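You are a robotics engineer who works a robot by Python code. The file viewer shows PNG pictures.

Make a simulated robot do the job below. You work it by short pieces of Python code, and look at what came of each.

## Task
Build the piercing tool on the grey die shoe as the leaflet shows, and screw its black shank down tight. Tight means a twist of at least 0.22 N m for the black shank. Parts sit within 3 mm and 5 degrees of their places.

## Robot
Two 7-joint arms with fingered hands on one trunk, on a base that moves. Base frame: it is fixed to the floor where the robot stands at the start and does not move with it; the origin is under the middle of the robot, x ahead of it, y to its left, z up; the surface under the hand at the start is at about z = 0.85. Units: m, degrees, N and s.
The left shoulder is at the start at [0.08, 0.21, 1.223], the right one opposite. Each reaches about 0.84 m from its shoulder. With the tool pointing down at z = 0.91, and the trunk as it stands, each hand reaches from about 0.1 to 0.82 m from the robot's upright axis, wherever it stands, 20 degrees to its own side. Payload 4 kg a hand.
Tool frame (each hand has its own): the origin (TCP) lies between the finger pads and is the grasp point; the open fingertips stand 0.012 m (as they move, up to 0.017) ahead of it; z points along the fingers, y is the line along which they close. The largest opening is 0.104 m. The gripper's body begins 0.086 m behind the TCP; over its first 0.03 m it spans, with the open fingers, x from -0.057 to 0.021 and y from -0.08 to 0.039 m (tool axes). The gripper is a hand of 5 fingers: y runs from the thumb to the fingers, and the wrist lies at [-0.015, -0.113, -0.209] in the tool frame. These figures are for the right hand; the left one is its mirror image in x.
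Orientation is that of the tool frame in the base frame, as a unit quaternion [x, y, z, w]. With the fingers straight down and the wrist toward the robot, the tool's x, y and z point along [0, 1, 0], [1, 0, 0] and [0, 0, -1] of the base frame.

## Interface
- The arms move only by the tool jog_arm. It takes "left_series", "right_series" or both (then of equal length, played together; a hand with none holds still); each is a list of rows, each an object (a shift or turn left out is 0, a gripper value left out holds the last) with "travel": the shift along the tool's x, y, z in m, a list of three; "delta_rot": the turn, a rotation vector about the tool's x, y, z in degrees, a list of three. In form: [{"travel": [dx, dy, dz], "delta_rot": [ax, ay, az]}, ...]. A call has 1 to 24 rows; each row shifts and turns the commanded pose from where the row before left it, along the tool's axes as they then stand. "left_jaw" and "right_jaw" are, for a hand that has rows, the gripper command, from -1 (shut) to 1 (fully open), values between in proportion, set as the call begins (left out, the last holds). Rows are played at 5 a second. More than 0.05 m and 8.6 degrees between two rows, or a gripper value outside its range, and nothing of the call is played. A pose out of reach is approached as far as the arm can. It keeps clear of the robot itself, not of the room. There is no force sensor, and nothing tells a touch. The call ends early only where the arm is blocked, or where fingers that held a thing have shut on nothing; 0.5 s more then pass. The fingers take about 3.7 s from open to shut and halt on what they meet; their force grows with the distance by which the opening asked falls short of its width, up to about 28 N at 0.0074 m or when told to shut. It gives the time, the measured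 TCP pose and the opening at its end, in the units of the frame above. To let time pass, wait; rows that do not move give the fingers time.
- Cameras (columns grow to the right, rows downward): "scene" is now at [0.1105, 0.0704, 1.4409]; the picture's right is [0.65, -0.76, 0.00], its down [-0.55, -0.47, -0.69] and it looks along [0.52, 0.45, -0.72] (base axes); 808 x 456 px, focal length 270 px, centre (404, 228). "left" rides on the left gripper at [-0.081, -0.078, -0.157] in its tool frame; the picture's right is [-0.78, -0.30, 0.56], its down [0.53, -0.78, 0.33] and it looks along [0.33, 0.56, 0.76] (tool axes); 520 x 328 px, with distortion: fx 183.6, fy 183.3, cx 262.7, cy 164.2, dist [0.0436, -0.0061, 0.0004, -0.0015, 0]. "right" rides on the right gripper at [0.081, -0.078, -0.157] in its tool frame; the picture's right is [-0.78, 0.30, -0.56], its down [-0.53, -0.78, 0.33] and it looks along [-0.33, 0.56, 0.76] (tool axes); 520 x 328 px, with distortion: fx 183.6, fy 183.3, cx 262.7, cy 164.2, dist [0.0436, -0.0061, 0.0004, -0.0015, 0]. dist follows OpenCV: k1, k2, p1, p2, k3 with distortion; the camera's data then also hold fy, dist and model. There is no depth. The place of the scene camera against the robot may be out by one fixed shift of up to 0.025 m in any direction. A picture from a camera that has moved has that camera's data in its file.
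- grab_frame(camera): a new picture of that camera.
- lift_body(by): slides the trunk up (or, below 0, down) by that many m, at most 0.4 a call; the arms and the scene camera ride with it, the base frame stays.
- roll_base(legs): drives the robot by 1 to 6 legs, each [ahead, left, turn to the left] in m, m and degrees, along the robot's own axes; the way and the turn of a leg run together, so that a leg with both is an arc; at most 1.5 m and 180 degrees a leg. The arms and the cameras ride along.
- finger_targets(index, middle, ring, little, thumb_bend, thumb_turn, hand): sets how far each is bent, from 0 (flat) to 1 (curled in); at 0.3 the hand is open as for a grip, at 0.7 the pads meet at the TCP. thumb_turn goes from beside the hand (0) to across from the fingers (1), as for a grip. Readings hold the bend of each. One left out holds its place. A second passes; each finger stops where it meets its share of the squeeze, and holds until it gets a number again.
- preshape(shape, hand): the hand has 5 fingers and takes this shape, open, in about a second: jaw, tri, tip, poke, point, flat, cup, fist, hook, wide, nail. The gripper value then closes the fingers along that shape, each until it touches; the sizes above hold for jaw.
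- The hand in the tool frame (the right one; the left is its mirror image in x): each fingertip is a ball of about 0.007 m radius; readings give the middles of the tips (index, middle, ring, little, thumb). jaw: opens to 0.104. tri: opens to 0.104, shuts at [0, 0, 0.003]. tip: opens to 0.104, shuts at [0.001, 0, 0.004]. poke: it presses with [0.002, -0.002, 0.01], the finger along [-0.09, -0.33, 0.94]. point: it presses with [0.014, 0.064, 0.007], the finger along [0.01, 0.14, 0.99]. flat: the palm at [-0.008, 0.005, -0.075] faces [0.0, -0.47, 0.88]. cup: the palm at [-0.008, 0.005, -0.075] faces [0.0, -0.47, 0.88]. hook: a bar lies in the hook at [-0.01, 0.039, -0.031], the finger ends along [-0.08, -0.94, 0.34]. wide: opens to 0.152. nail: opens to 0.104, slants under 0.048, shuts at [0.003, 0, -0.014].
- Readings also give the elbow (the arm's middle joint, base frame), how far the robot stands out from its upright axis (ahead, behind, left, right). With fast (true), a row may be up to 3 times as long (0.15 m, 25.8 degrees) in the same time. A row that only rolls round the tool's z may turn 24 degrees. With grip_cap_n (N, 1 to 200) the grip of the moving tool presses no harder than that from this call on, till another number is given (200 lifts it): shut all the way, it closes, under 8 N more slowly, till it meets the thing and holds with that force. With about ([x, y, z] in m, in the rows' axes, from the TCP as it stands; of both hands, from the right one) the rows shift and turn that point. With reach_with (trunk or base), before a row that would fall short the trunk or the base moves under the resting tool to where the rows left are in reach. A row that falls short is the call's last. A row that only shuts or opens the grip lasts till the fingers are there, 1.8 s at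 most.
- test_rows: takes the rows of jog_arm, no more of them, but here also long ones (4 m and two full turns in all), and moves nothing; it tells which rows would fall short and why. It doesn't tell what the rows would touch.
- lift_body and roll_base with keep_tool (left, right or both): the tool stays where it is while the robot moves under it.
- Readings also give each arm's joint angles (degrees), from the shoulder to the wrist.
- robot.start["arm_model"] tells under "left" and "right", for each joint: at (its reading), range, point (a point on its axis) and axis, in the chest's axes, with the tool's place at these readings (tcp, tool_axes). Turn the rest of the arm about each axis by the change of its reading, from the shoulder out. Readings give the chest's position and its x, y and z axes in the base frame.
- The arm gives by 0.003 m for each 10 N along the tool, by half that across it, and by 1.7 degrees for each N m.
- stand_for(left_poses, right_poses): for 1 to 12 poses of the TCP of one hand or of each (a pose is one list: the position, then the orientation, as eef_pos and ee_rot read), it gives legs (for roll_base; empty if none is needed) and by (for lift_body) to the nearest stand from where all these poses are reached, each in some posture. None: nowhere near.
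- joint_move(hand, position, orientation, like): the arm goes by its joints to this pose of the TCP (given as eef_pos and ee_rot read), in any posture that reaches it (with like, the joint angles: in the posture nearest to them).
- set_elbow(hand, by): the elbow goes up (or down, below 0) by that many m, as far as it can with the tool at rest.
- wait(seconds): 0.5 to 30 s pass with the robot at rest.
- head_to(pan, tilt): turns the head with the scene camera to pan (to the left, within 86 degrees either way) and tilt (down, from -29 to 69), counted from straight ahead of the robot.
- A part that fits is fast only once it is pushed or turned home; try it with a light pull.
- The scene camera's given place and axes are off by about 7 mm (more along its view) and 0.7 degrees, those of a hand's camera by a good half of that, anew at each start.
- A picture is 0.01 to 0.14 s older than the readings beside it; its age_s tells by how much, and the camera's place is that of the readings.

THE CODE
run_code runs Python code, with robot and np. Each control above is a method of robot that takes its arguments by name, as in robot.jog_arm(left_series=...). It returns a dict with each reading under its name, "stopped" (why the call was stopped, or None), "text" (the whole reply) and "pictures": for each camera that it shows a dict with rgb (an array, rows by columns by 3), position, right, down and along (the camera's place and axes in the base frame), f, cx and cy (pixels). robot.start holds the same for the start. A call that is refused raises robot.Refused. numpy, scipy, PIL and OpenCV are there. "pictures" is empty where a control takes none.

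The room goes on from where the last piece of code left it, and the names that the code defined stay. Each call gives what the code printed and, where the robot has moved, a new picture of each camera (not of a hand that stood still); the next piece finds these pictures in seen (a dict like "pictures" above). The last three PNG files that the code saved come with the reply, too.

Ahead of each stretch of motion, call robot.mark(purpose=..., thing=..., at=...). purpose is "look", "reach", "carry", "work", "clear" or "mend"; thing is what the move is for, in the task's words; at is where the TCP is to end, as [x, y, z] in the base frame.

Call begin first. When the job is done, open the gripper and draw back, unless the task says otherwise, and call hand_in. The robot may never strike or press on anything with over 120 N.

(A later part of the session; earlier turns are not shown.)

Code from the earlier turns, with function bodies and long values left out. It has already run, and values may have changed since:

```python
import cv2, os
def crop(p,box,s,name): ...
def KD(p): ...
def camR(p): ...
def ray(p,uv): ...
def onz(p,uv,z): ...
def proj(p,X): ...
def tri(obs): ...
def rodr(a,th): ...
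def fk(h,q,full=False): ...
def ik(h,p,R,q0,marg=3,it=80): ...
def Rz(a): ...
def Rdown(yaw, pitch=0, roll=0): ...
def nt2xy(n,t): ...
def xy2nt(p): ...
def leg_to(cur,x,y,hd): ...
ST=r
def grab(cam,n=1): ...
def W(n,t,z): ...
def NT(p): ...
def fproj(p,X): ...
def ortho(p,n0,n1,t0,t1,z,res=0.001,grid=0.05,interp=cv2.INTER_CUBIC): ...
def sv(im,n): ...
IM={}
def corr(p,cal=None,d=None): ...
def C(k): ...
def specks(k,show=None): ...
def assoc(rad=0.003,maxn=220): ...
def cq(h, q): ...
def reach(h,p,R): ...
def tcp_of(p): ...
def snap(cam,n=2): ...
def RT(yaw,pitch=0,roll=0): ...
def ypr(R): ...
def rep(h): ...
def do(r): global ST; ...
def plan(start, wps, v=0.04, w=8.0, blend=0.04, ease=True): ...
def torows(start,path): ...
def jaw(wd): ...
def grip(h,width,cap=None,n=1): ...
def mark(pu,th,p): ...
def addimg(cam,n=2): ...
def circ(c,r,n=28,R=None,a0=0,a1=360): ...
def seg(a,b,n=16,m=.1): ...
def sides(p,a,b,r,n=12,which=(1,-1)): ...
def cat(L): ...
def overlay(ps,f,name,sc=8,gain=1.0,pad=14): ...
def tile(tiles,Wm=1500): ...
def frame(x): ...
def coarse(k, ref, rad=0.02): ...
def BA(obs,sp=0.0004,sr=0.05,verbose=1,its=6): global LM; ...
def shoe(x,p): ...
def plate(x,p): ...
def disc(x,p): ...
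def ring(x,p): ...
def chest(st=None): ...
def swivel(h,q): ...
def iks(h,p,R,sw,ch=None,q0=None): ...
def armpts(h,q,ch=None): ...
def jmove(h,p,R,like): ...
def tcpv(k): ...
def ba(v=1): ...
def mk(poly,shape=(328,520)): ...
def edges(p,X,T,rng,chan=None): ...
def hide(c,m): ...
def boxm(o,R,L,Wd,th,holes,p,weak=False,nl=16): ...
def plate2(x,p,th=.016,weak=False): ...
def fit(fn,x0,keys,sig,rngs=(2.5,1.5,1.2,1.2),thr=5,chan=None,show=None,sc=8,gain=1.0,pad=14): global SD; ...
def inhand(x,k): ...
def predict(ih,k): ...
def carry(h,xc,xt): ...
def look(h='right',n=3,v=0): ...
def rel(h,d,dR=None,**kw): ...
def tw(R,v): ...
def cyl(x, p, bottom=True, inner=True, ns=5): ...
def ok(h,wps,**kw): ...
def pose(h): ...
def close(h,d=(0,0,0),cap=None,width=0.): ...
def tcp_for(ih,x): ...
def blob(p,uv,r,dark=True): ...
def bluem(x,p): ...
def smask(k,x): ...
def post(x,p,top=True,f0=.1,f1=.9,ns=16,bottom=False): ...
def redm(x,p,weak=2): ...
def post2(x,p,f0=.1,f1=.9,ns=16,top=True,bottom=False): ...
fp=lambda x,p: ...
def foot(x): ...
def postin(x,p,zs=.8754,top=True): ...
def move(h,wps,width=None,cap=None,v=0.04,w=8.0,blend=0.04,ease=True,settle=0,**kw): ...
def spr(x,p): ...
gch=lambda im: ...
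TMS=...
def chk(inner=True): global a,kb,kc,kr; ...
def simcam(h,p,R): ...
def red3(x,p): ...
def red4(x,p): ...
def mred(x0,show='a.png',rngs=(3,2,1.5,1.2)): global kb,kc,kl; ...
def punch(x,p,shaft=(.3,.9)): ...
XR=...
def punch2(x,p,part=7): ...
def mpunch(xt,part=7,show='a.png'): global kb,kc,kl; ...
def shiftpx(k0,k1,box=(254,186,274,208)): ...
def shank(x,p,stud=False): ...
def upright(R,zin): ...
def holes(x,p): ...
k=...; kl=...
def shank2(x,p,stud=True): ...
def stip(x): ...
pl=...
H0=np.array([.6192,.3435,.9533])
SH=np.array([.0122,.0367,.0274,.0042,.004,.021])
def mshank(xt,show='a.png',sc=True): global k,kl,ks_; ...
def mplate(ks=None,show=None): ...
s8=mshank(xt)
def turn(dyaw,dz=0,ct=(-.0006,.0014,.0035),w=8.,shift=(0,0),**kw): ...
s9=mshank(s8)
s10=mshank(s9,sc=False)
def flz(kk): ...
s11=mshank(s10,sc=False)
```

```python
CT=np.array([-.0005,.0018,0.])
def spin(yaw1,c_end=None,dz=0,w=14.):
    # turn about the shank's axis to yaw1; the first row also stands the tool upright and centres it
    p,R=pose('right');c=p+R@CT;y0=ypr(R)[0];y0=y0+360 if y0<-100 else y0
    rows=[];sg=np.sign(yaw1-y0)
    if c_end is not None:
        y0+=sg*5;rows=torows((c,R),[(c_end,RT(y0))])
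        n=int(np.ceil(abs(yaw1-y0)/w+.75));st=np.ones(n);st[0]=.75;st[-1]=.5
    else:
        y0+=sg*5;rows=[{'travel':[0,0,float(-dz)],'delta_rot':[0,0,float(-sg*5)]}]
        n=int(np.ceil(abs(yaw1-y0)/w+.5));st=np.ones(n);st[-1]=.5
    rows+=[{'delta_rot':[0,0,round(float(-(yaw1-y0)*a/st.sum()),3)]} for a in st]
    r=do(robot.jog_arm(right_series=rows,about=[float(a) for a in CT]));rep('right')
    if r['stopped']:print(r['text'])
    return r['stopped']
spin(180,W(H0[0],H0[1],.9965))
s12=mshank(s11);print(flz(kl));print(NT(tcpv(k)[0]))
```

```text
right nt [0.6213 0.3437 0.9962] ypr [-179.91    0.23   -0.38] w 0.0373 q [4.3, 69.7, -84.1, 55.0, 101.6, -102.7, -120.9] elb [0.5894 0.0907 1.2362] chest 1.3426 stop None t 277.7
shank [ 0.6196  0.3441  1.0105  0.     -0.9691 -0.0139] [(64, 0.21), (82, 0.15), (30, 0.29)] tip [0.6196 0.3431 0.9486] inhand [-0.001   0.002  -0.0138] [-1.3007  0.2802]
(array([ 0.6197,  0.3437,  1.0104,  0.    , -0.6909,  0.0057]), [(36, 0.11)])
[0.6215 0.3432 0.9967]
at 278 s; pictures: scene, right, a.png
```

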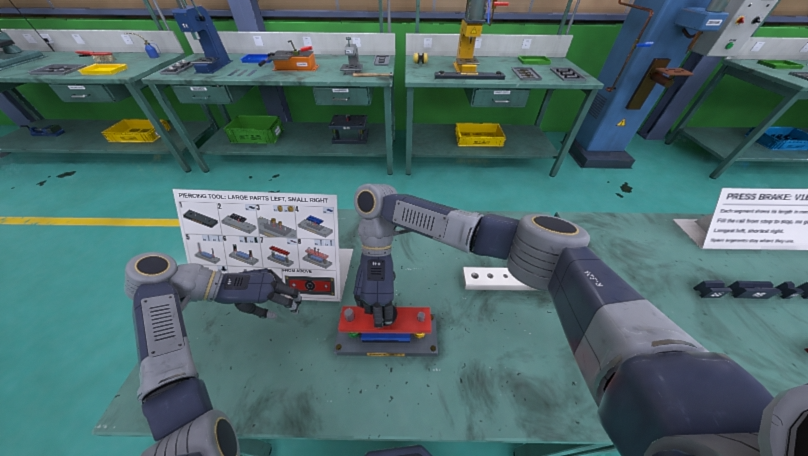

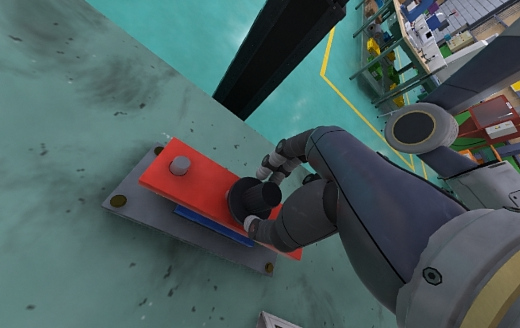

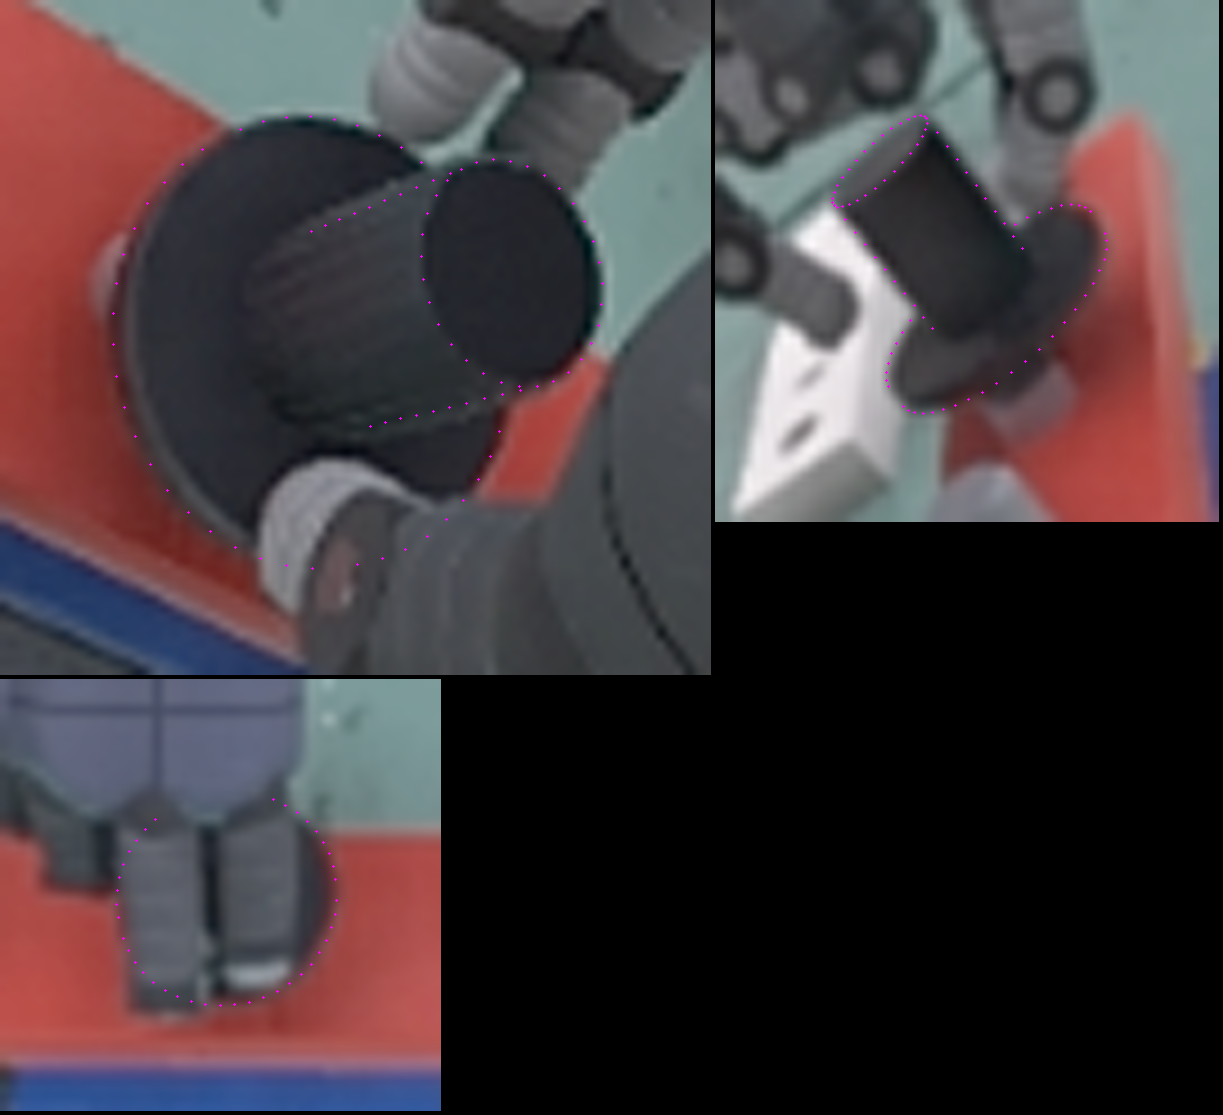

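```python
def knurl(kk,s):
    p=C(kk);o,R=frame(s);_,Rt=tcpv(kk);z=R[:,2];ex=Rt[:,0]-z*(Rt[:,0]@z);ex/=np.linalg.norm(ex);ey=np.cross(z,ex)
    A=np.radians(np.arange(-50,141,1.));Hh=np.linspace(.001,.036,36)
    X=o-z*Hh[:,None,None]+.0127*(np.cos(A)[None,:,None]*ex+np.sin(A)[None,:,None]*ey)
    u=fproj(p,X.reshape(-1,3)).reshape(len(Hh),len(A),2).astype(np.float32)
    return cv2.remap((p['rgb'].astype(np.float32)@np.float32([.3,.5,.2])),u[...,0],u[...,1],cv2.INTER_CUBIC)
def showk(L,name):
    ims=[cv2.resize(np.clip((a-np.median(a))*7+128,0,255).astype(np.uint8),None,fx=6,fy=5,interpolation=cv2.INTER_CUBIC) for a in L]
    sv(np.dstack([np.vstack(ims)]*3),name)
LOG=[]
def stroke(sprev,dz=-.002,y1=-15,w=12.):
    grip('right',0.)
    ka=addimg('right',3);IM[ka]['mask']=TMS
    st=spin(y1,None,dz,w)
    s=mshank(sprev,sc=False);f=flz(kl);print(f,ST['right_fingertips']);xr=mplate([k,kl])
    LOG.append((ka,k,kl,s,f[0][2]));return s,st
s13,_=stroke(s12)
showk([knurl(LOG[-1][0],s12),knurl(k,s13)],'b.png')
```

```text
right nt [0.6218 0.3429 0.9954] ypr [179.88   0.2   -0.24] w 0.0171 q [4.3, 69.6, -84.1, 55.0, 101.6, -102.6, -120.7] elb [0.5894 0.0907 1.2362] chest 1.3426 stop None t 279.2
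[[0.0102, 0.0171, 0.0039], [-0.0103, 0.0188, 0.0041], [-0.0246, -0.007, -0.0607], [-0.036, -0.0072, -0.0678], [0.0013, -0.0151, 0.0026]] [0.62, 0.62, 0.99, 1.0, 0.63, 1.0]
right nt [0.618  0.3427 0.9954] ypr [-15.04   0.15   0.41] w 0.0166 q [8.2, 35.2, -74.1, 101.4, -3.6, -108.5, 84.5] elb [0.476  0.079  1.0939] chest 1.3422 stop None t 283.3
shank [0.6201 0.3438 1.01   0.     0.1814 0.6601] [(65, 0.25), (76, 0.21)] tip [0.6194 0.344  0.9482] inhand [ 0.0015  0.0022 -0.0149] [0.4216 0.8276]
(array([ 0.6198,  0.3437,  1.0096,  0.    , -0.6538,  0.0076]), [(34, 0.11)]) [[0.0095, 0.0154, 0.0041], [-0.0086, 0.0173, 0.0029], [-0.0254, -0.0041, -0.065], [-0.0376, -0.0064, -0.0704], [0.0025, -0.0164, 0.0033]]
plate [0.6198 0.3435 0.9528 0.4876 0.2143 0.7278] [(53, 0.13), (71, 0.19)] left only [0.6197 0.3437 0.953  0.4965]
at 283 s; pictures: scene, right, a.png, b.png
```

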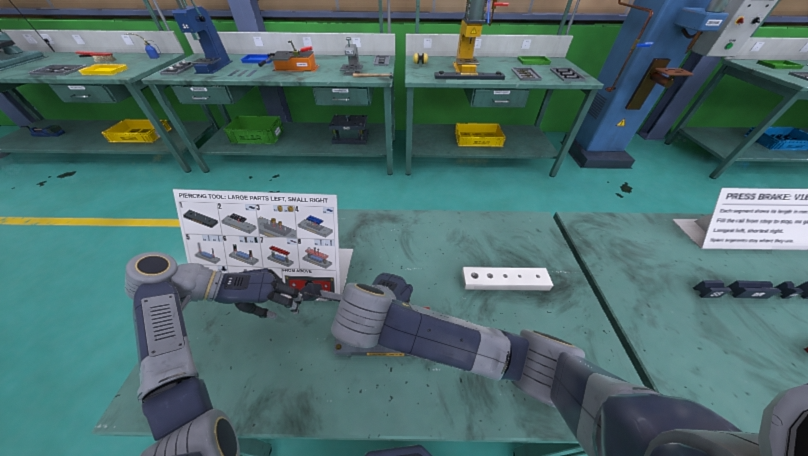

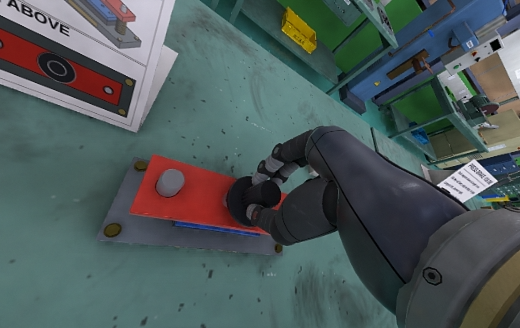

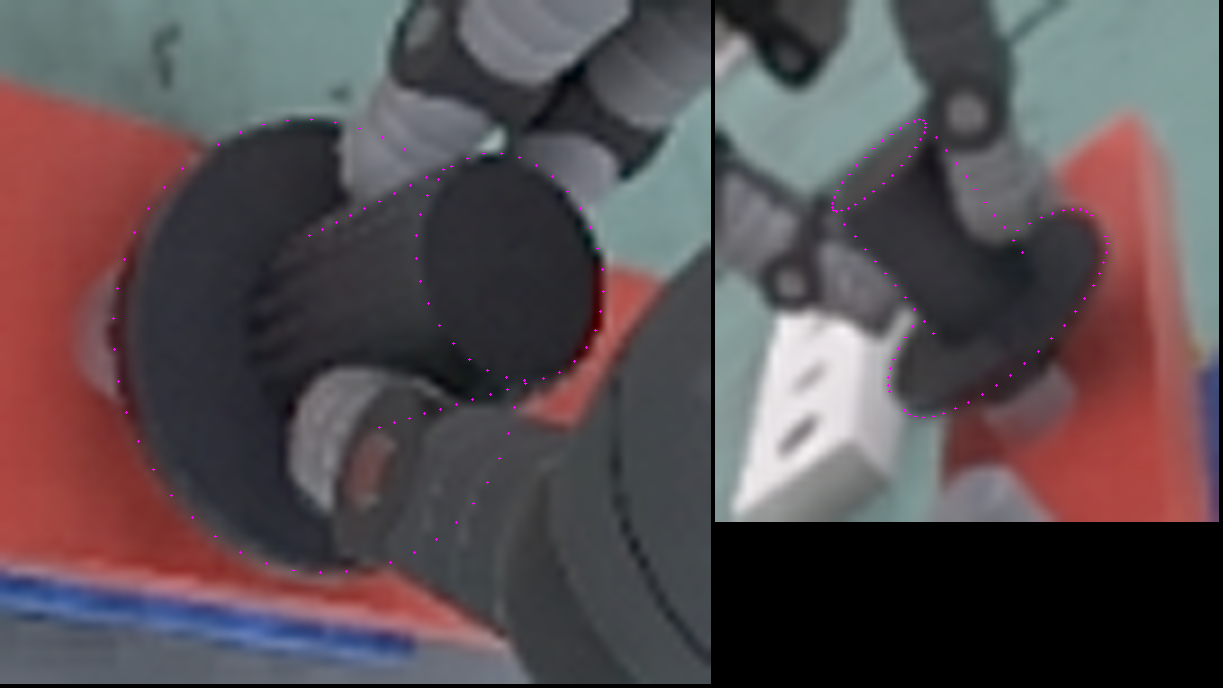

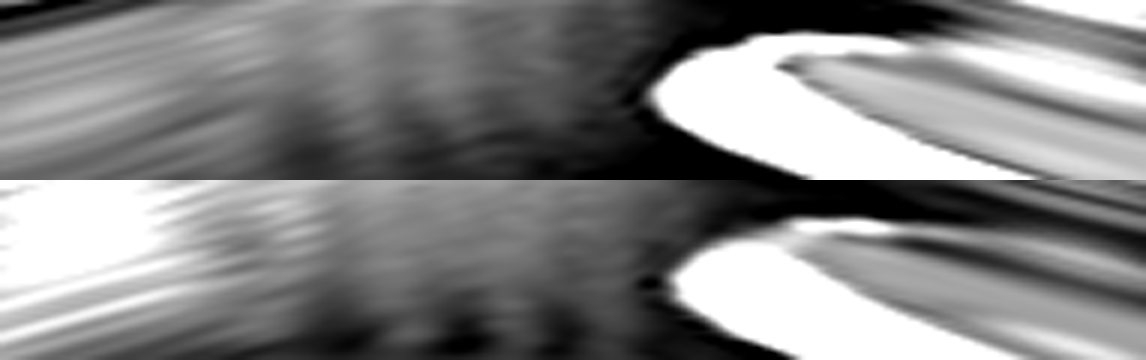

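```python
def cycle(sprev,y0=195,**kw):
    grip('right',.038)
    zt=LOG[-1][4]
    if spin(y0,W(H0[0],H0[1]+.0003,zt-.0145)): return sprev,False
    s=mshank(sprev,show=None);d=inhand(s,k)[0];print('before grip',flz(kl)[0][2],d)
    if np.linalg.norm(d[:2]-CT[:2])>.0028 or np.abs(s[4:6]).max()>2.5: return s,False
    s,st=stroke(s,**kw)
    print('=== drop',zt-LOG[-1][4],'top',LOG[-1][4])
    return s,(not st) and zt-LOG[-1][4]>.0005
sN=s13
mark('work','black shank',W(H0[0],H0[1],.990))
for i in range(3):
    sN,go=cycle(sN,dz=-.0012)
    if not go: break
```

```text
right nt [0.6172 0.344  0.9951] ypr [-15.    0.1   0.4] w 0.0394 q [8.1, 35.2, -74.1, 101.3, -3.6, -108.5, 84.5] elb [0.4764 0.0726 1.0943] chest 1.3422 stop None t 284.8
[[0.0088, 0.026, 0.0045], [-0.0083, 0.0268, 0.0041], [-0.0244, -0.0069, -0.0555], [-0.0367, -0.0089, -0.0628], [0.0013, -0.0269, 0.0031]] [0.55, 0.55, 0.96, 0.97, 0.55, 1.0]
right nt [0.6234 0.3437 0.9948] ypr [-164.92    0.44   -0.1 ] w 0.0394 q [-1.4, 71.9, -87.4, 50.2, 100.6, -107.2, -134.0] elb [0.5926 0.1232 1.2491] chest 1.3444 stop None t 288.8
shank [ 0.6193  0.3439  1.0098  0.     -1.0613 -0.7995] [(62, 0.15), (82, 0.21), (34, 0.3)] tip [0.6202 0.3428 0.9479] inhand [-0.0006  0.0037 -0.0148] [-1.3606  0.9807]
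before grip 1.0095593026084484 [-0.0006  0.0037 -0.0148]
right nt [0.6231 0.3439 0.9943] ypr [-165.09    0.5    -0.11] w 0.0199 q [-1.4, 71.8, -87.3, 50.2, 100.7, -107.1, -133.8] elb [0.5926 0.1232 1.2491] chest 1.3444 stop None t 290.5
[[0.0091, 0.0183, 0.0041], [-0.0091, 0.0189, 0.0029], [-0.0248, -0.0063, -0.0601], [-0.0364, -0.0084, -0.0666], [-0.001, -0.0144, 0.0018]] [0.61, 0.62, 0.98, 0.99, 0.64, 1.0]
right nt [0.6181 0.3442 0.9937] ypr [-14.69  -0.05  -0.03] w 0.0184 q [8.3, 36.8, -75.5, 100.7, -1.6, -108.4, 85.7] elb [0.4841 0.0747 1.0988] chest 1.3424 stop None t 295.4
shank [0.6213 0.3435 1.0087 0.     0.5764 0.761 ] [(70, 0.35), (77, 0.21)] tip [0.6205 0.3441 0.9468] inhand [-0.0002  0.0032 -0.0151] [-0.3841  0.8111]
(array([ 0.6212,  0.3437,  1.0085,  0.    , -0.6637,  0.5296]), [(35, 0.12)]) [[0.0097, 0.0168, 0.0038], [-0.0091, 0.0189, 0.0029], [-0.0251, -0.0046, -0.0663], [-0.037, -0.0055, -0.0715], [-0.001, -0.0144, 0.0018]]
plate [0.6205 0.3437 0.9527 0.4422 0.2089 0.8035] [(52, 0.19), (74, 0.2)] left only [0.6203 0.3437 0.9528 0.4008]
=== drop 0.0011503559515828599 top 1.008465860884023
right nt [0.6191 0.345  0.9922] ypr [-14.77  -0.12  -0.05] w 0.0382 q [8.4, 36.9, -75.7, 100.6, -1.3, -108.4, 85.9] elb [0.4841 0.0747 1.0988] chest 1.3414 stop None t 296.9
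[[0.0088, 0.0262, 0.0046], [-0.0082, 0.0259, 0.0032], [-0.0252, -0.006, -0.0574], [-0.0374, -0.0071, -0.0633], [-0.0002, -0.0273, 0.0033]] [0.55, 0.56, 0.96, 0.98, 0.54, 1.0]
right nt [0.6209 0.3438 0.9955] ypr [-165.04    0.48    0.23] w 0.0382 q [-1.2, 72.5, -88.6, 50.9, 101.9, -106.7, -133.4] elb [0.5941 0.1204 1.2529] chest 1.342 stop None t 300.7
shank [ 0.6193  0.3444  1.0091  0.     -0.9317 -0.6313] [(67, 0.19), (82, 0.31), (32, 0.54)] tip [0.62   0.3434 0.9472] inhand [-0.0004  0.0014 -0.0137] [-0.884   0.8784]
before grip 1.0086231177476752 [-0.0004  0.0014 -0.0137]
right nt [0.6215 0.3432 0.9951] ypr [-165.27    0.47    0.31] w 0.017 q [-1.2, 72.5, -88.7, 50.8, 101.9, -106.6, -133.2] elb [0.5941 0.1204 1.2529] chest 1.342 stop None t 302.4
[[0.0104, 0.0152, 0.0041], [-0.0098, 0.0155, 0.0034], [-0.0243, -0.0067, -0.0611], [-0.0358, -0.0069, -0.0671], [0.0007, -0.0161, 0.0027]] [0.64, 0.63, 0.99, 1.0, 0.62, 1.0]
right nt [0.6171 0.3452 0.9936] ypr [-15.27   0.46   0.13] w 0.0174 q [8.5, 37.3, -76.8, 100.9, -1.4, -108.7, 87.4] elb [0.4845 0.077  1.1009] chest 1.343 stop None t 306.6
shank [0.6192 0.3432 1.0083 0.     0.4573 0.2094] [(66, 0.29), (75, 0.21)] tip [0.6189 0.3436 0.9464] inhand [-0.0012  0.0019 -0.0143] [-0.2366  0.769 ]
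(array([ 0.6198,  0.3437,  1.0074,  0.    , -2.5819, -0.0611]), [(40, 0.2)]) [[0.0072, 0.0165, 0.0038], [-0.0113, 0.016, 0.0025], [-0.0253, -0.0039, -0.0664], [-0.0368, -0.0051, -0.0713], [-0.0007, -0.0155, 0.002]]
plate [0.6192 0.343  0.953  0.3501 0.1702 0.1474] [(52, 0.19), (74, 0.2)] left only [0.6191 0.3437 0.9536 0.3983]
=== drop 0.001105612015300128 top 1.0073602488687228
right nt [0.6168 0.3448 0.9931] ypr [-14.85  -0.05  -0.1 ] w 0.0382 q [8.7, 37.3, -76.7, 101.0, -0.8, -108.7, 86.8] elb [0.4845 0.077  1.1009] chest 1.3429 stop None t 308.1
[[0.0082, 0.0259, 0.0036], [-0.0097, 0.026, 0.0039], [-0.0254, -0.0074, -0.0575], [-0.037, -0.0086, -0.0633], [-0.0005, -0.0275, 0.0031]] [0.55, 0.55, 0.96, 0.98, 0.56, 1.0]
right nt [0.622  0.3435 0.9929] ypr [-164.93    0.4     0.17] w 0.0381 q [-1.3, 73.4, -91.2, 50.6, 104.0, -105.3, -134.1] elb [0.5943 0.1216 1.2599] chest 1.343 stop None t 312.0
shank [ 0.6195  0.3436  1.0082  0.     -0.8733 -0.5978] [(62, 0.2), (82, 0.3), (35, 0.41)] tip [0.6201 0.3426 0.9463] inhand [-0.0001  0.0021 -0.015 ] [-0.8227  0.7718]
before grip 1.008031127663856 [-0.0001  0.0021 -0.015 ]
right nt [0.6208 0.3441 0.9923] ypr [-165.08    0.42    0.1 ] w 0.0173 q [-1.1, 73.3, -91.2, 50.9, 104.0, -105.1, -133.7] elb [0.599  0.1201 1.2572] chest 1.343 stop None t 314.1
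[[0.0089, 0.0175, 0.0036], [-0.0079, 0.0161, 0.0029], [-0.0257, -0.0069, -0.0648], [-0.0368, -0.0057, -0.0701], [0.0001, -0.0163, 0.0029]] [0.63, 0.62, 1.0, 1.0, 0.63, 1.0]
right nt [0.6176 0.343  0.992 ] ypr [-14.96  -0.12   0.09] w 0.016 q [9.8, 39.1, -79.1, 100.9, 1.4, -108.3, 89.0] elb [0.4945 0.0682 1.1059] chest 1.3433 stop None t 318.5
shank [0.6195 0.344  1.0071 0.     1.0466 0.27  ] [(72, 0.19), (79, 0.21)] tip [0.6192 0.3451 0.9452] inhand [ 0.0013  0.0018 -0.0151] [-0.8295  0.3781]
(array([ 0.6197,  0.3437,  1.0067,  0.    , -0.8859, -0.2143]), [(38, 0.1)]) [[0.0089, 0.0175, 0.0036], [-0.0094, 0.0163, 0.0028], [-0.0246, -0.0036, -0.0659], [-0.036, -0.0068, -0.071], [0.0043, -0.0162, 0.0027]]
plate [ 0.6193  0.3441  0.953  -0.0486  0.2476  0.3338] [(53, 0.15), (72, 0.14)] left only [ 0.6193  0.3437  0.9531 -0.0903]
=== drop 0.0006113902565745288 top 1.0067488586121482
at 318 s; pictures: scene, right, a.png
```

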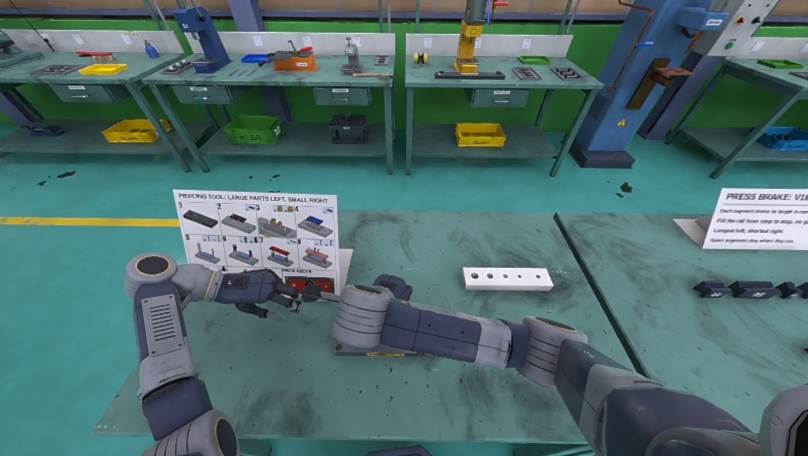

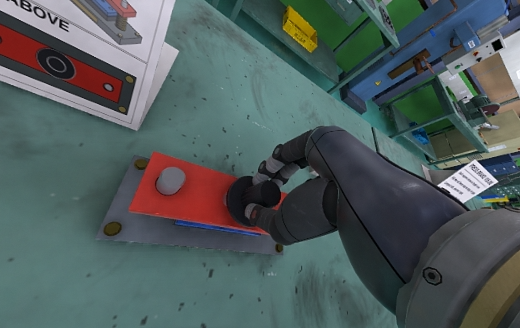

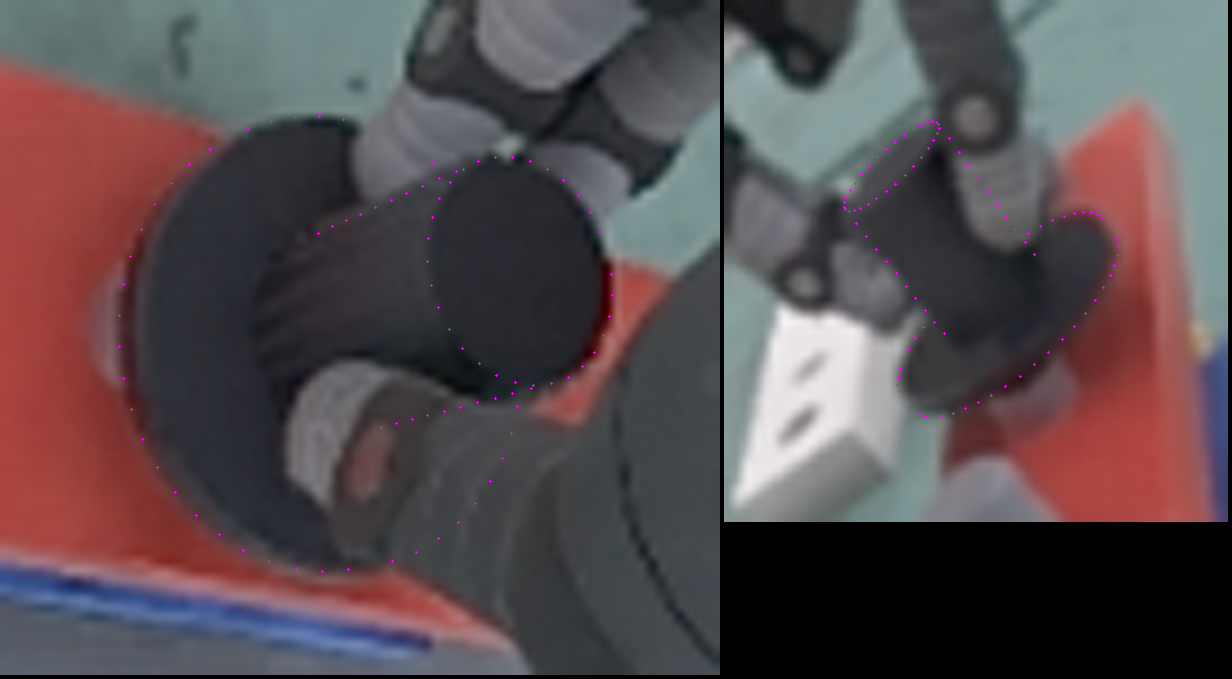

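```python
def flz2(kk):
    x=np.r_[.6195,.3437,1.007,0,-.8,-.2,SH]
    xl,_=fit(pl,XR,[kk],[.0005,0,.003,.3,0,0]+[0]*8,rngs=(3,2,1.5,1.2,1.2))
    a,inf=fit(shank,x,[kk],[.002,0,.004,0,0,.5]+[0]*6,rngs=(3,2,1.5,1.2,1.2,1.2),thr=3);return np.round([a[2],xl[2],a[2]-xl[2],xl[3]],5)
grip('right',.038)
spin(195,W(H0[0],H0[1]+.0003,LOG[-1][4]-.0145))
sN=mshank(sN)
for kk in [a for a in IM if a[0]=='l'][-11:]: print(kk,flz2(kk))
mplate();
```

```text
right nt [0.618  0.3445 0.9932] ypr [-14.8   -0.07   0.07] w 0.038 q [9.6, 39.3, -79.0, 101.0, 1.5, -108.5, 88.9] elb [0.4905 0.0687 1.1101] chest 1.3433 stop None t 320.0
[[0.0095, 0.025, 0.0034], [-0.0089, 0.0258, 0.0038], [-0.0249, -0.0059, -0.057], [-0.0368, -0.008, -0.063], [-0.0001, -0.0265, 0.0028]] [0.55, 0.56, 0.96, 0.97, 0.55, 1.0]
right nt [0.6209 0.3429 0.9923] ypr [-165.25    0.06   -0.04] w 0.038 q [-0.9, 73.8, -92.2, 51.2, 104.9, -104.4, -133.8] elb [0.5974 0.1188 1.2605] chest 1.3431 stop None t 324.0
shank [ 0.6189  0.3448  1.0072  0.     -1.1908 -0.8054] [(58, 0.15), (88, 0.3), (27, 0.4)] tip [0.6198 0.3435 0.9453] inhand [-0.002   0.0015 -0.0145] [-1.3969  0.5882]
l245 [1.0105 0.9532 0.0573 0.4789]
l248 [1.0105 0.953  0.0575 0.4703]
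l251 [1.0104 0.9532 0.0573 0.4878]
l255 [1.0098 0.9531 0.0566 0.5128]
l258 [1.0097 0.9532 0.0565 0.5323]
l262 [1.0085 0.9528 0.0557 0.4149]
l265 [1.0088 0.9531 0.0556 0.5374]
l269 [1.0082 0.9535 0.0547 0.3837]
l272 [1.0081 0.9535 0.0546 0.4983]
l276 [ 1.0066  0.953   0.0536 -0.0619]
l279 [1.0067 0.953  0.0537 0.0581]
plate [ 0.6193  0.3442  0.9531 -0.1958  0.0865  0.8633] [(75, 0.13), (70, 0.19), (93, 0.22)] left only [0.6195 0.3437 0.953  0.0581]
at 324 s; pictures: scene, right, a.png
```

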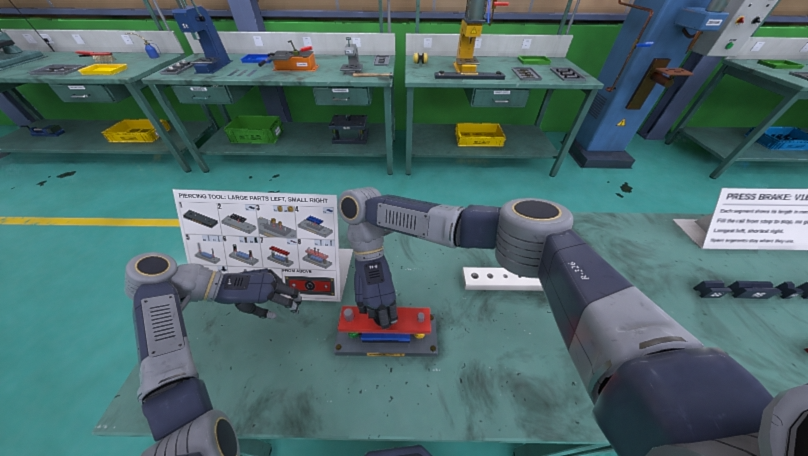

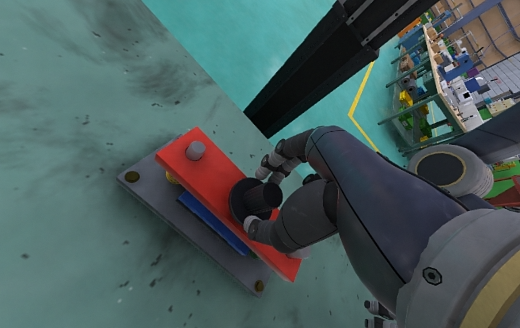

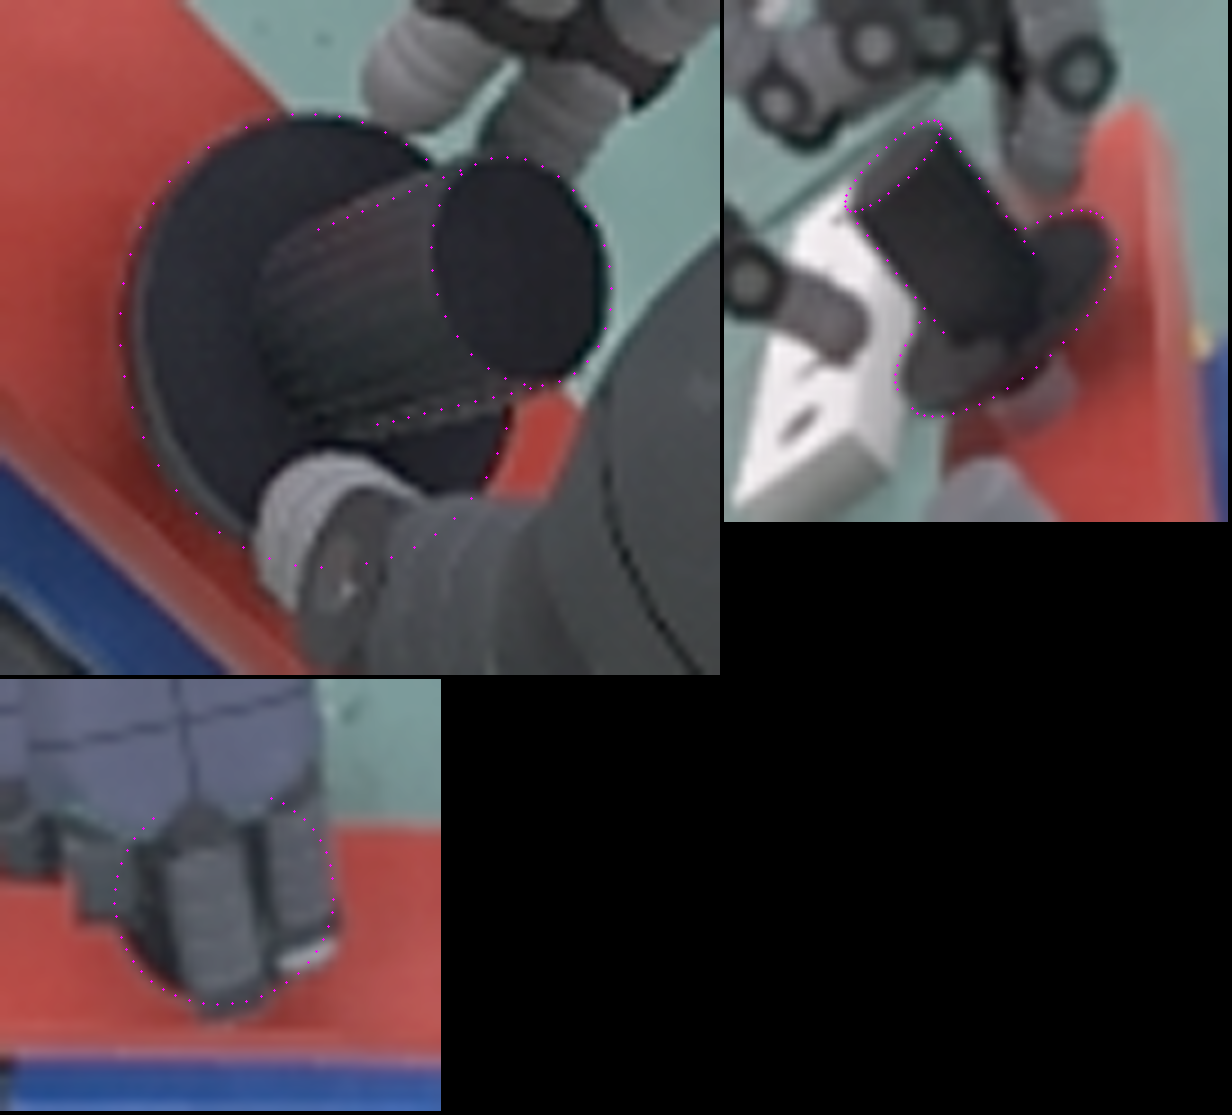

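```python
sA=sN
sN,_=stroke(sN,dz=-.0012)
print(flz2(kl))
showk([knurl(LOG[-1][0],sA),knurl(k,sN)],'b.png')
```

```text
right nt [0.6213 0.3421 0.9912] ypr [-165.36    0.26    0.  ] w 0.0165 q [-0.8, 73.7, -92.2, 51.2, 104.9, -104.4, -133.8] elb [0.5974 0.1188 1.2605] chest 1.3434 stop None t 325.7
[[0.0101, 0.012, 0.0038], [-0.0111, 0.0189, 0.0036], [-0.0244, -0.0064, -0.0628], [-0.0365, -0.0061, -0.0667], [-0.0006, -0.0144, 0.0025]] [0.66, 0.62, 0.99, 1.0, 0.63, 1.0]
right nt [0.6181 0.3456 0.9912] ypr [-14.88   0.57   0.53] w 0.016 q [10.1, 39.8, -80.6, 100.9, 1.7, -107.7, 90.4] elb [0.4956 0.071  1.1085] chest 1.3434 stop None t 330.0
shank [ 0.6195  0.3417  1.0061  0.      0.8071 -0.0265] [(68, 0.22), (83, 0.22)] tip [0.6195 0.3426 0.9442] inhand [-0.0036  0.0024 -0.0149] [-0.3384  0.7338]
(array([ 0.6189,  0.3437,  1.0068,  0.    , -0.6148, -0.2733]), [(40, 0.22)]) [[0.0083, 0.0139, 0.0046], [-0.0109, 0.0185, 0.0038], [-0.0248, -0.0041, -0.0656], [-0.0382, -0.0047, -0.0718], [-0.0006, -0.0144, 0.0025]]
plate [0.6195 0.3419 0.953  0.1683 0.252  0.0769] [(51, 0.1), (71, 0.11)] left only [0.6189 0.3437 0.9544 0.1811]
[1.0067 0.9544 0.0523 0.1811]
at 330 s; pictures: scene, right, a.png, b.png
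```

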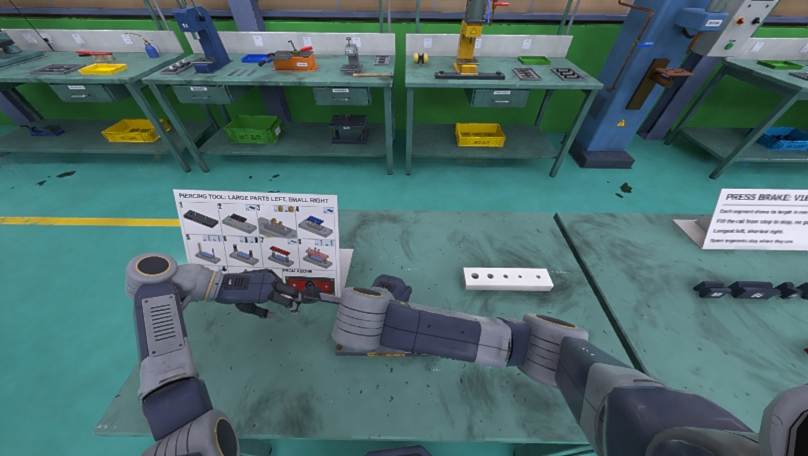

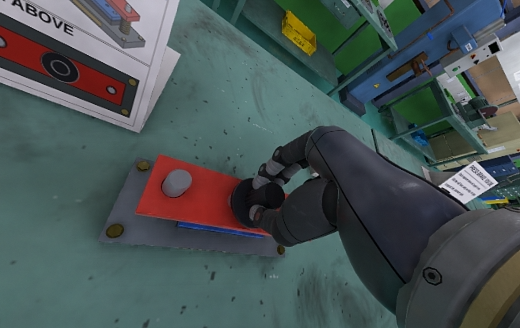

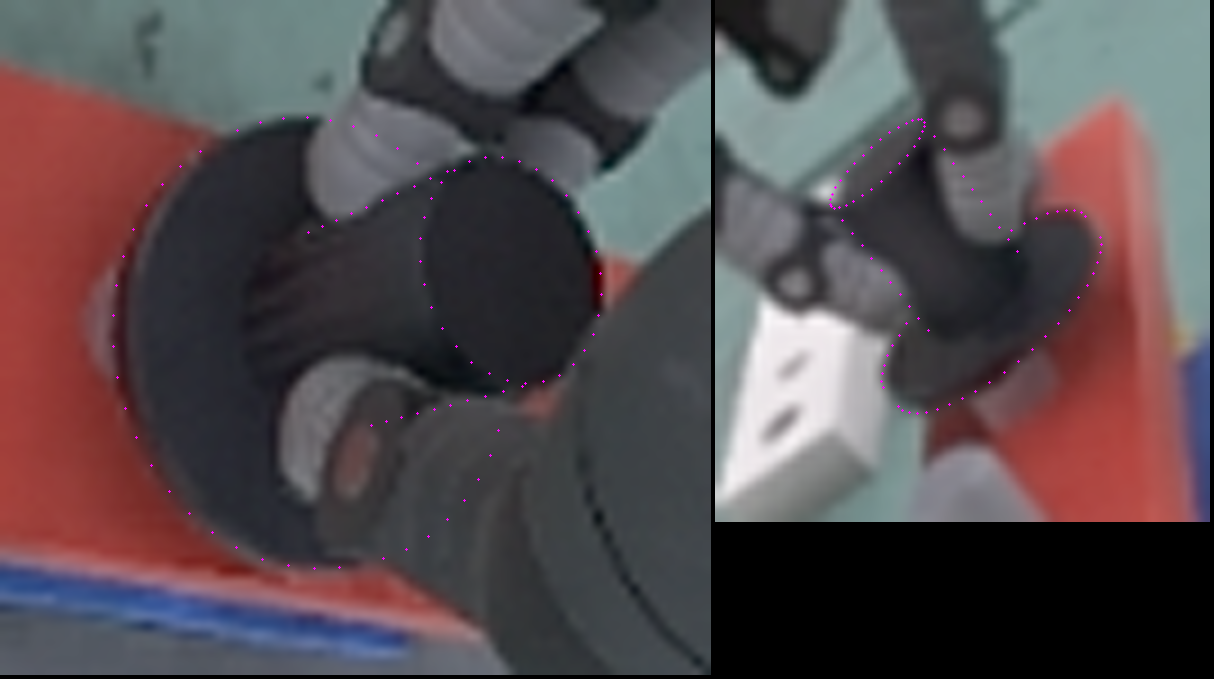

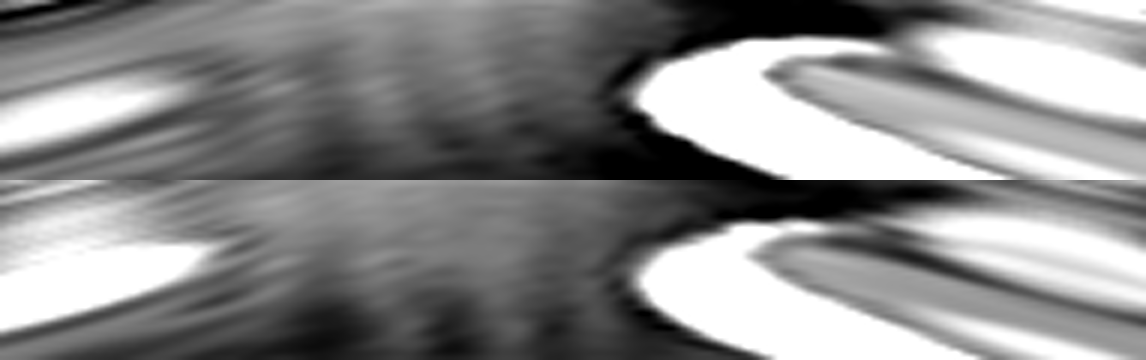

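```python
grip('right',.038)
sN=mshank(sN,show=None,sc=False);xr=mplate([k,kl]);print(flz2(kl))
spin(195,W(H0[0]+.0003,(xr[1]+H0[1])/2+.0005,sN[2]-.015))
sN=mshank(sN);print(flz2(kl));mplate();
```

```text
right nt [0.617  0.3441 0.9903] ypr [-14.78   0.03   0.1 ] w 0.0392 q [10.1, 39.9, -80.5, 100.7, 2.2, -107.9, 90.0] elb [0.4956 0.071  1.1085] chest 1.3434 stop None t 331.5
[[0.0076, 0.0265, 0.0046], [-0.0084, 0.0261, 0.0035], [-0.0245, -0.0082, -0.0573], [-0.0369, -0.0088, -0.0629], [-0.0005, -0.0266, 0.0035]] [0.55, 0.55, 0.96, 0.97, 0.55, 1.0]
shank [ 0.6197  0.3415  1.0059  0.      1.2449 -0.0128] [(65, 0.17), (85, 0.2)] tip [0.6198 0.3428 0.944 ] inhand [-0.0015  0.0031 -0.0153] [-1.1534  0.3675]
plate [0.6199 0.3421 0.9529 0.2937 0.12   0.2415] [(50, 0.15), (71, 0.13)] left only [0.6193 0.3437 0.9539 0.3531]
[1.0064 0.9539 0.0525 0.3531]
right nt [0.6218 0.3436 0.9917] ypr [-164.89    0.29    0.25] w 0.0388 q [-1.4, 74.4, -93.6, 50.5, 106.1, -104.0, -134.4] elb [0.5955 0.1216 1.2642] chest 1.3423 stop None t 335.3
shank [ 0.6193  0.3426  1.0063  0.     -0.9537 -1.0196] [(66, 0.14), (87, 0.22), (30, 0.28)] tip [0.6204 0.3416 0.9444] inhand [ 0.0009  0.0025 -0.0147] [-0.9307  1.0268]
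[1.0066 0.954  0.0525 0.4077]
plate [ 0.6197  0.3424  0.9531  0.1757 -0.0424  0.3328] [(77, 0.2), (72, 0.2), (94, 0.29)] left only [0.6194 0.3437 0.954  0.4077]
at 335 s; pictures: scene, right, a.png
```

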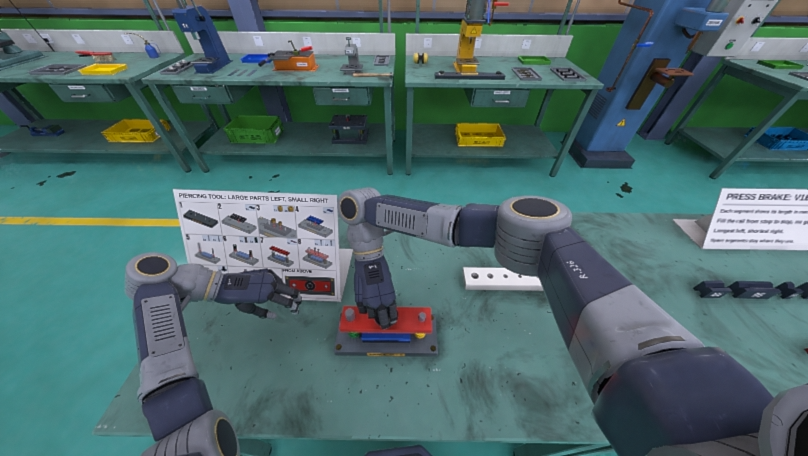

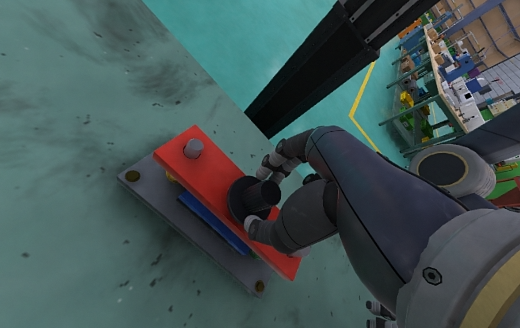

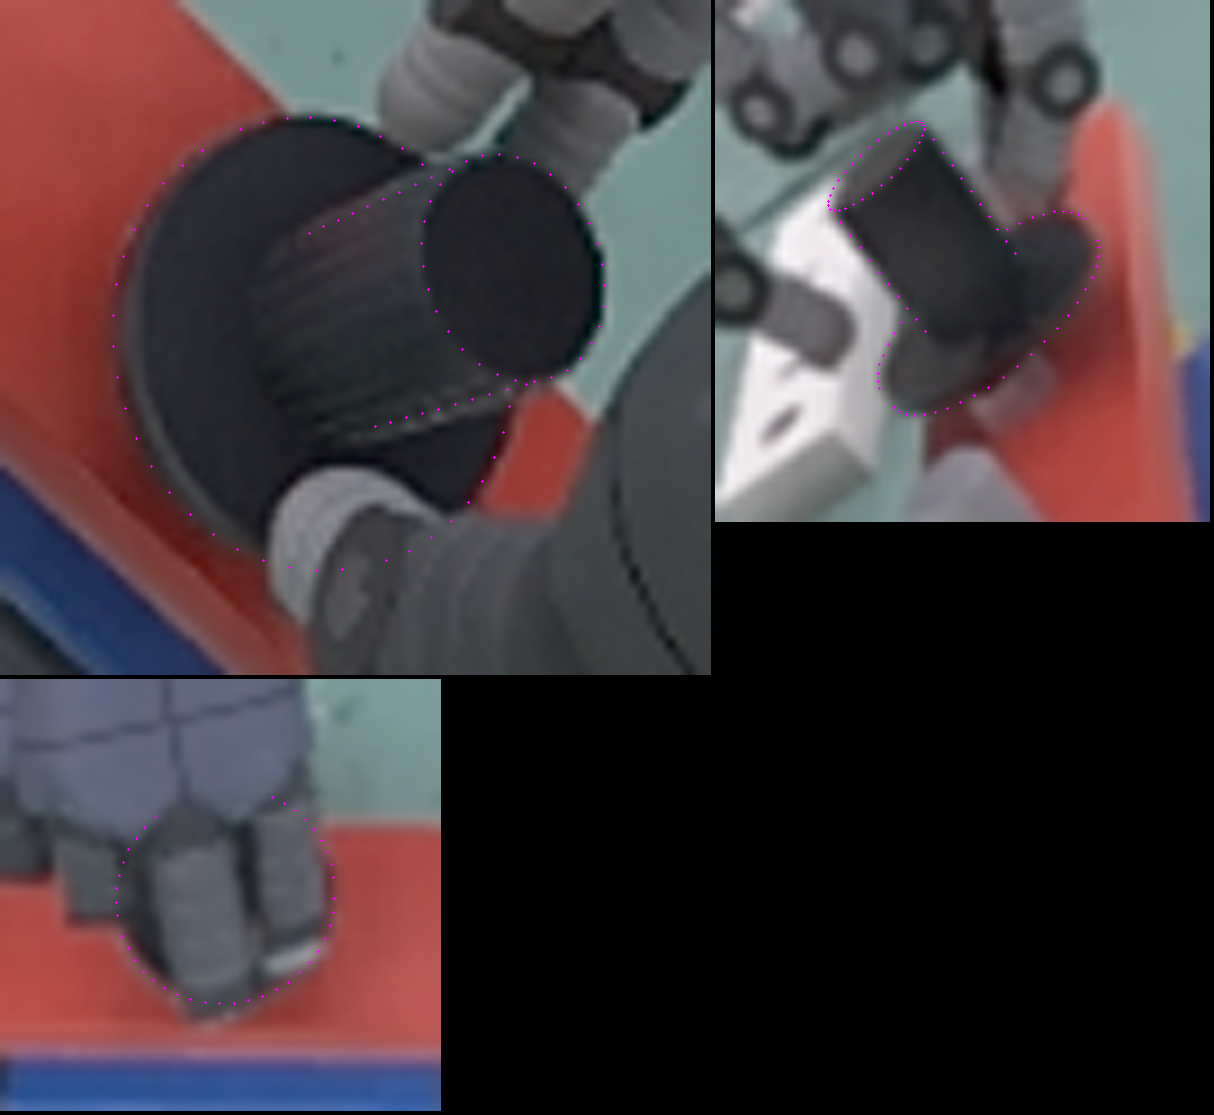

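```python
sA=sN
sN,_=stroke(sN,dz=-.0012,w=11)
print(flz2(kl))
showk([knurl(LOG[-1][0],sA),knurl(k,sN)],'b.png')
```

```text
right nt [0.6215 0.3442 0.9911] ypr [-165.13    0.36    0.29] w 0.0173 q [-1.4, 74.3, -93.6, 50.4, 106.2, -104.0, -134.2] elb [0.5974 0.1217 1.2635] chest 1.3424 stop None t 337.0
[[0.009, 0.0164, 0.0043], [-0.0095, 0.016, 0.0047], [-0.025, -0.008, -0.0613], [-0.0357, -0.0086, -0.0673], [0.0007, -0.0163, 0.0019]] [0.62, 0.63, 0.99, 1.0, 0.62, 1.0]
right nt [0.6186 0.3417 0.9902] ypr [-14.99   0.59  -0.11] w 0.0152 q [10.4, 42.5, -82.8, 100.5, 4.5, -108.2, 92.6] elb [0.5053 0.0675 1.1192] chest 1.3428 stop None t 341.7
shank [0.6214 0.3448 1.0056 0.     0.2634 1.1743] [(69, 0.31), (90, 0.19)] tip [0.6201 0.3451 0.9437] inhand [ 0.0035  0.0016 -0.0144] [-0.1049  1.8434]
(array([ 0.6218,  0.3437,  1.0046,  0.    , -1.797 ,  0.4365]), [(40, 0.1)]) [[0.0094, 0.0161, 0.0043], [-0.008, 0.0131, 0.003], [-0.0251, -0.0048, -0.0646], [-0.0364, -0.0049, -0.0696], [-0.0045, -0.015, 0.0012]]
plate [ 0.6202  0.3446  0.953  -0.0681  0.0205  1.3801] [(53, 0.11), (71, 0.12)] left only [ 0.6204  0.3437  0.9525 -0.0105]
[ 1.0051  0.9525  0.0526 -0.0105]
at 342 s; pictures: scene, right, a.png, b.png
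```

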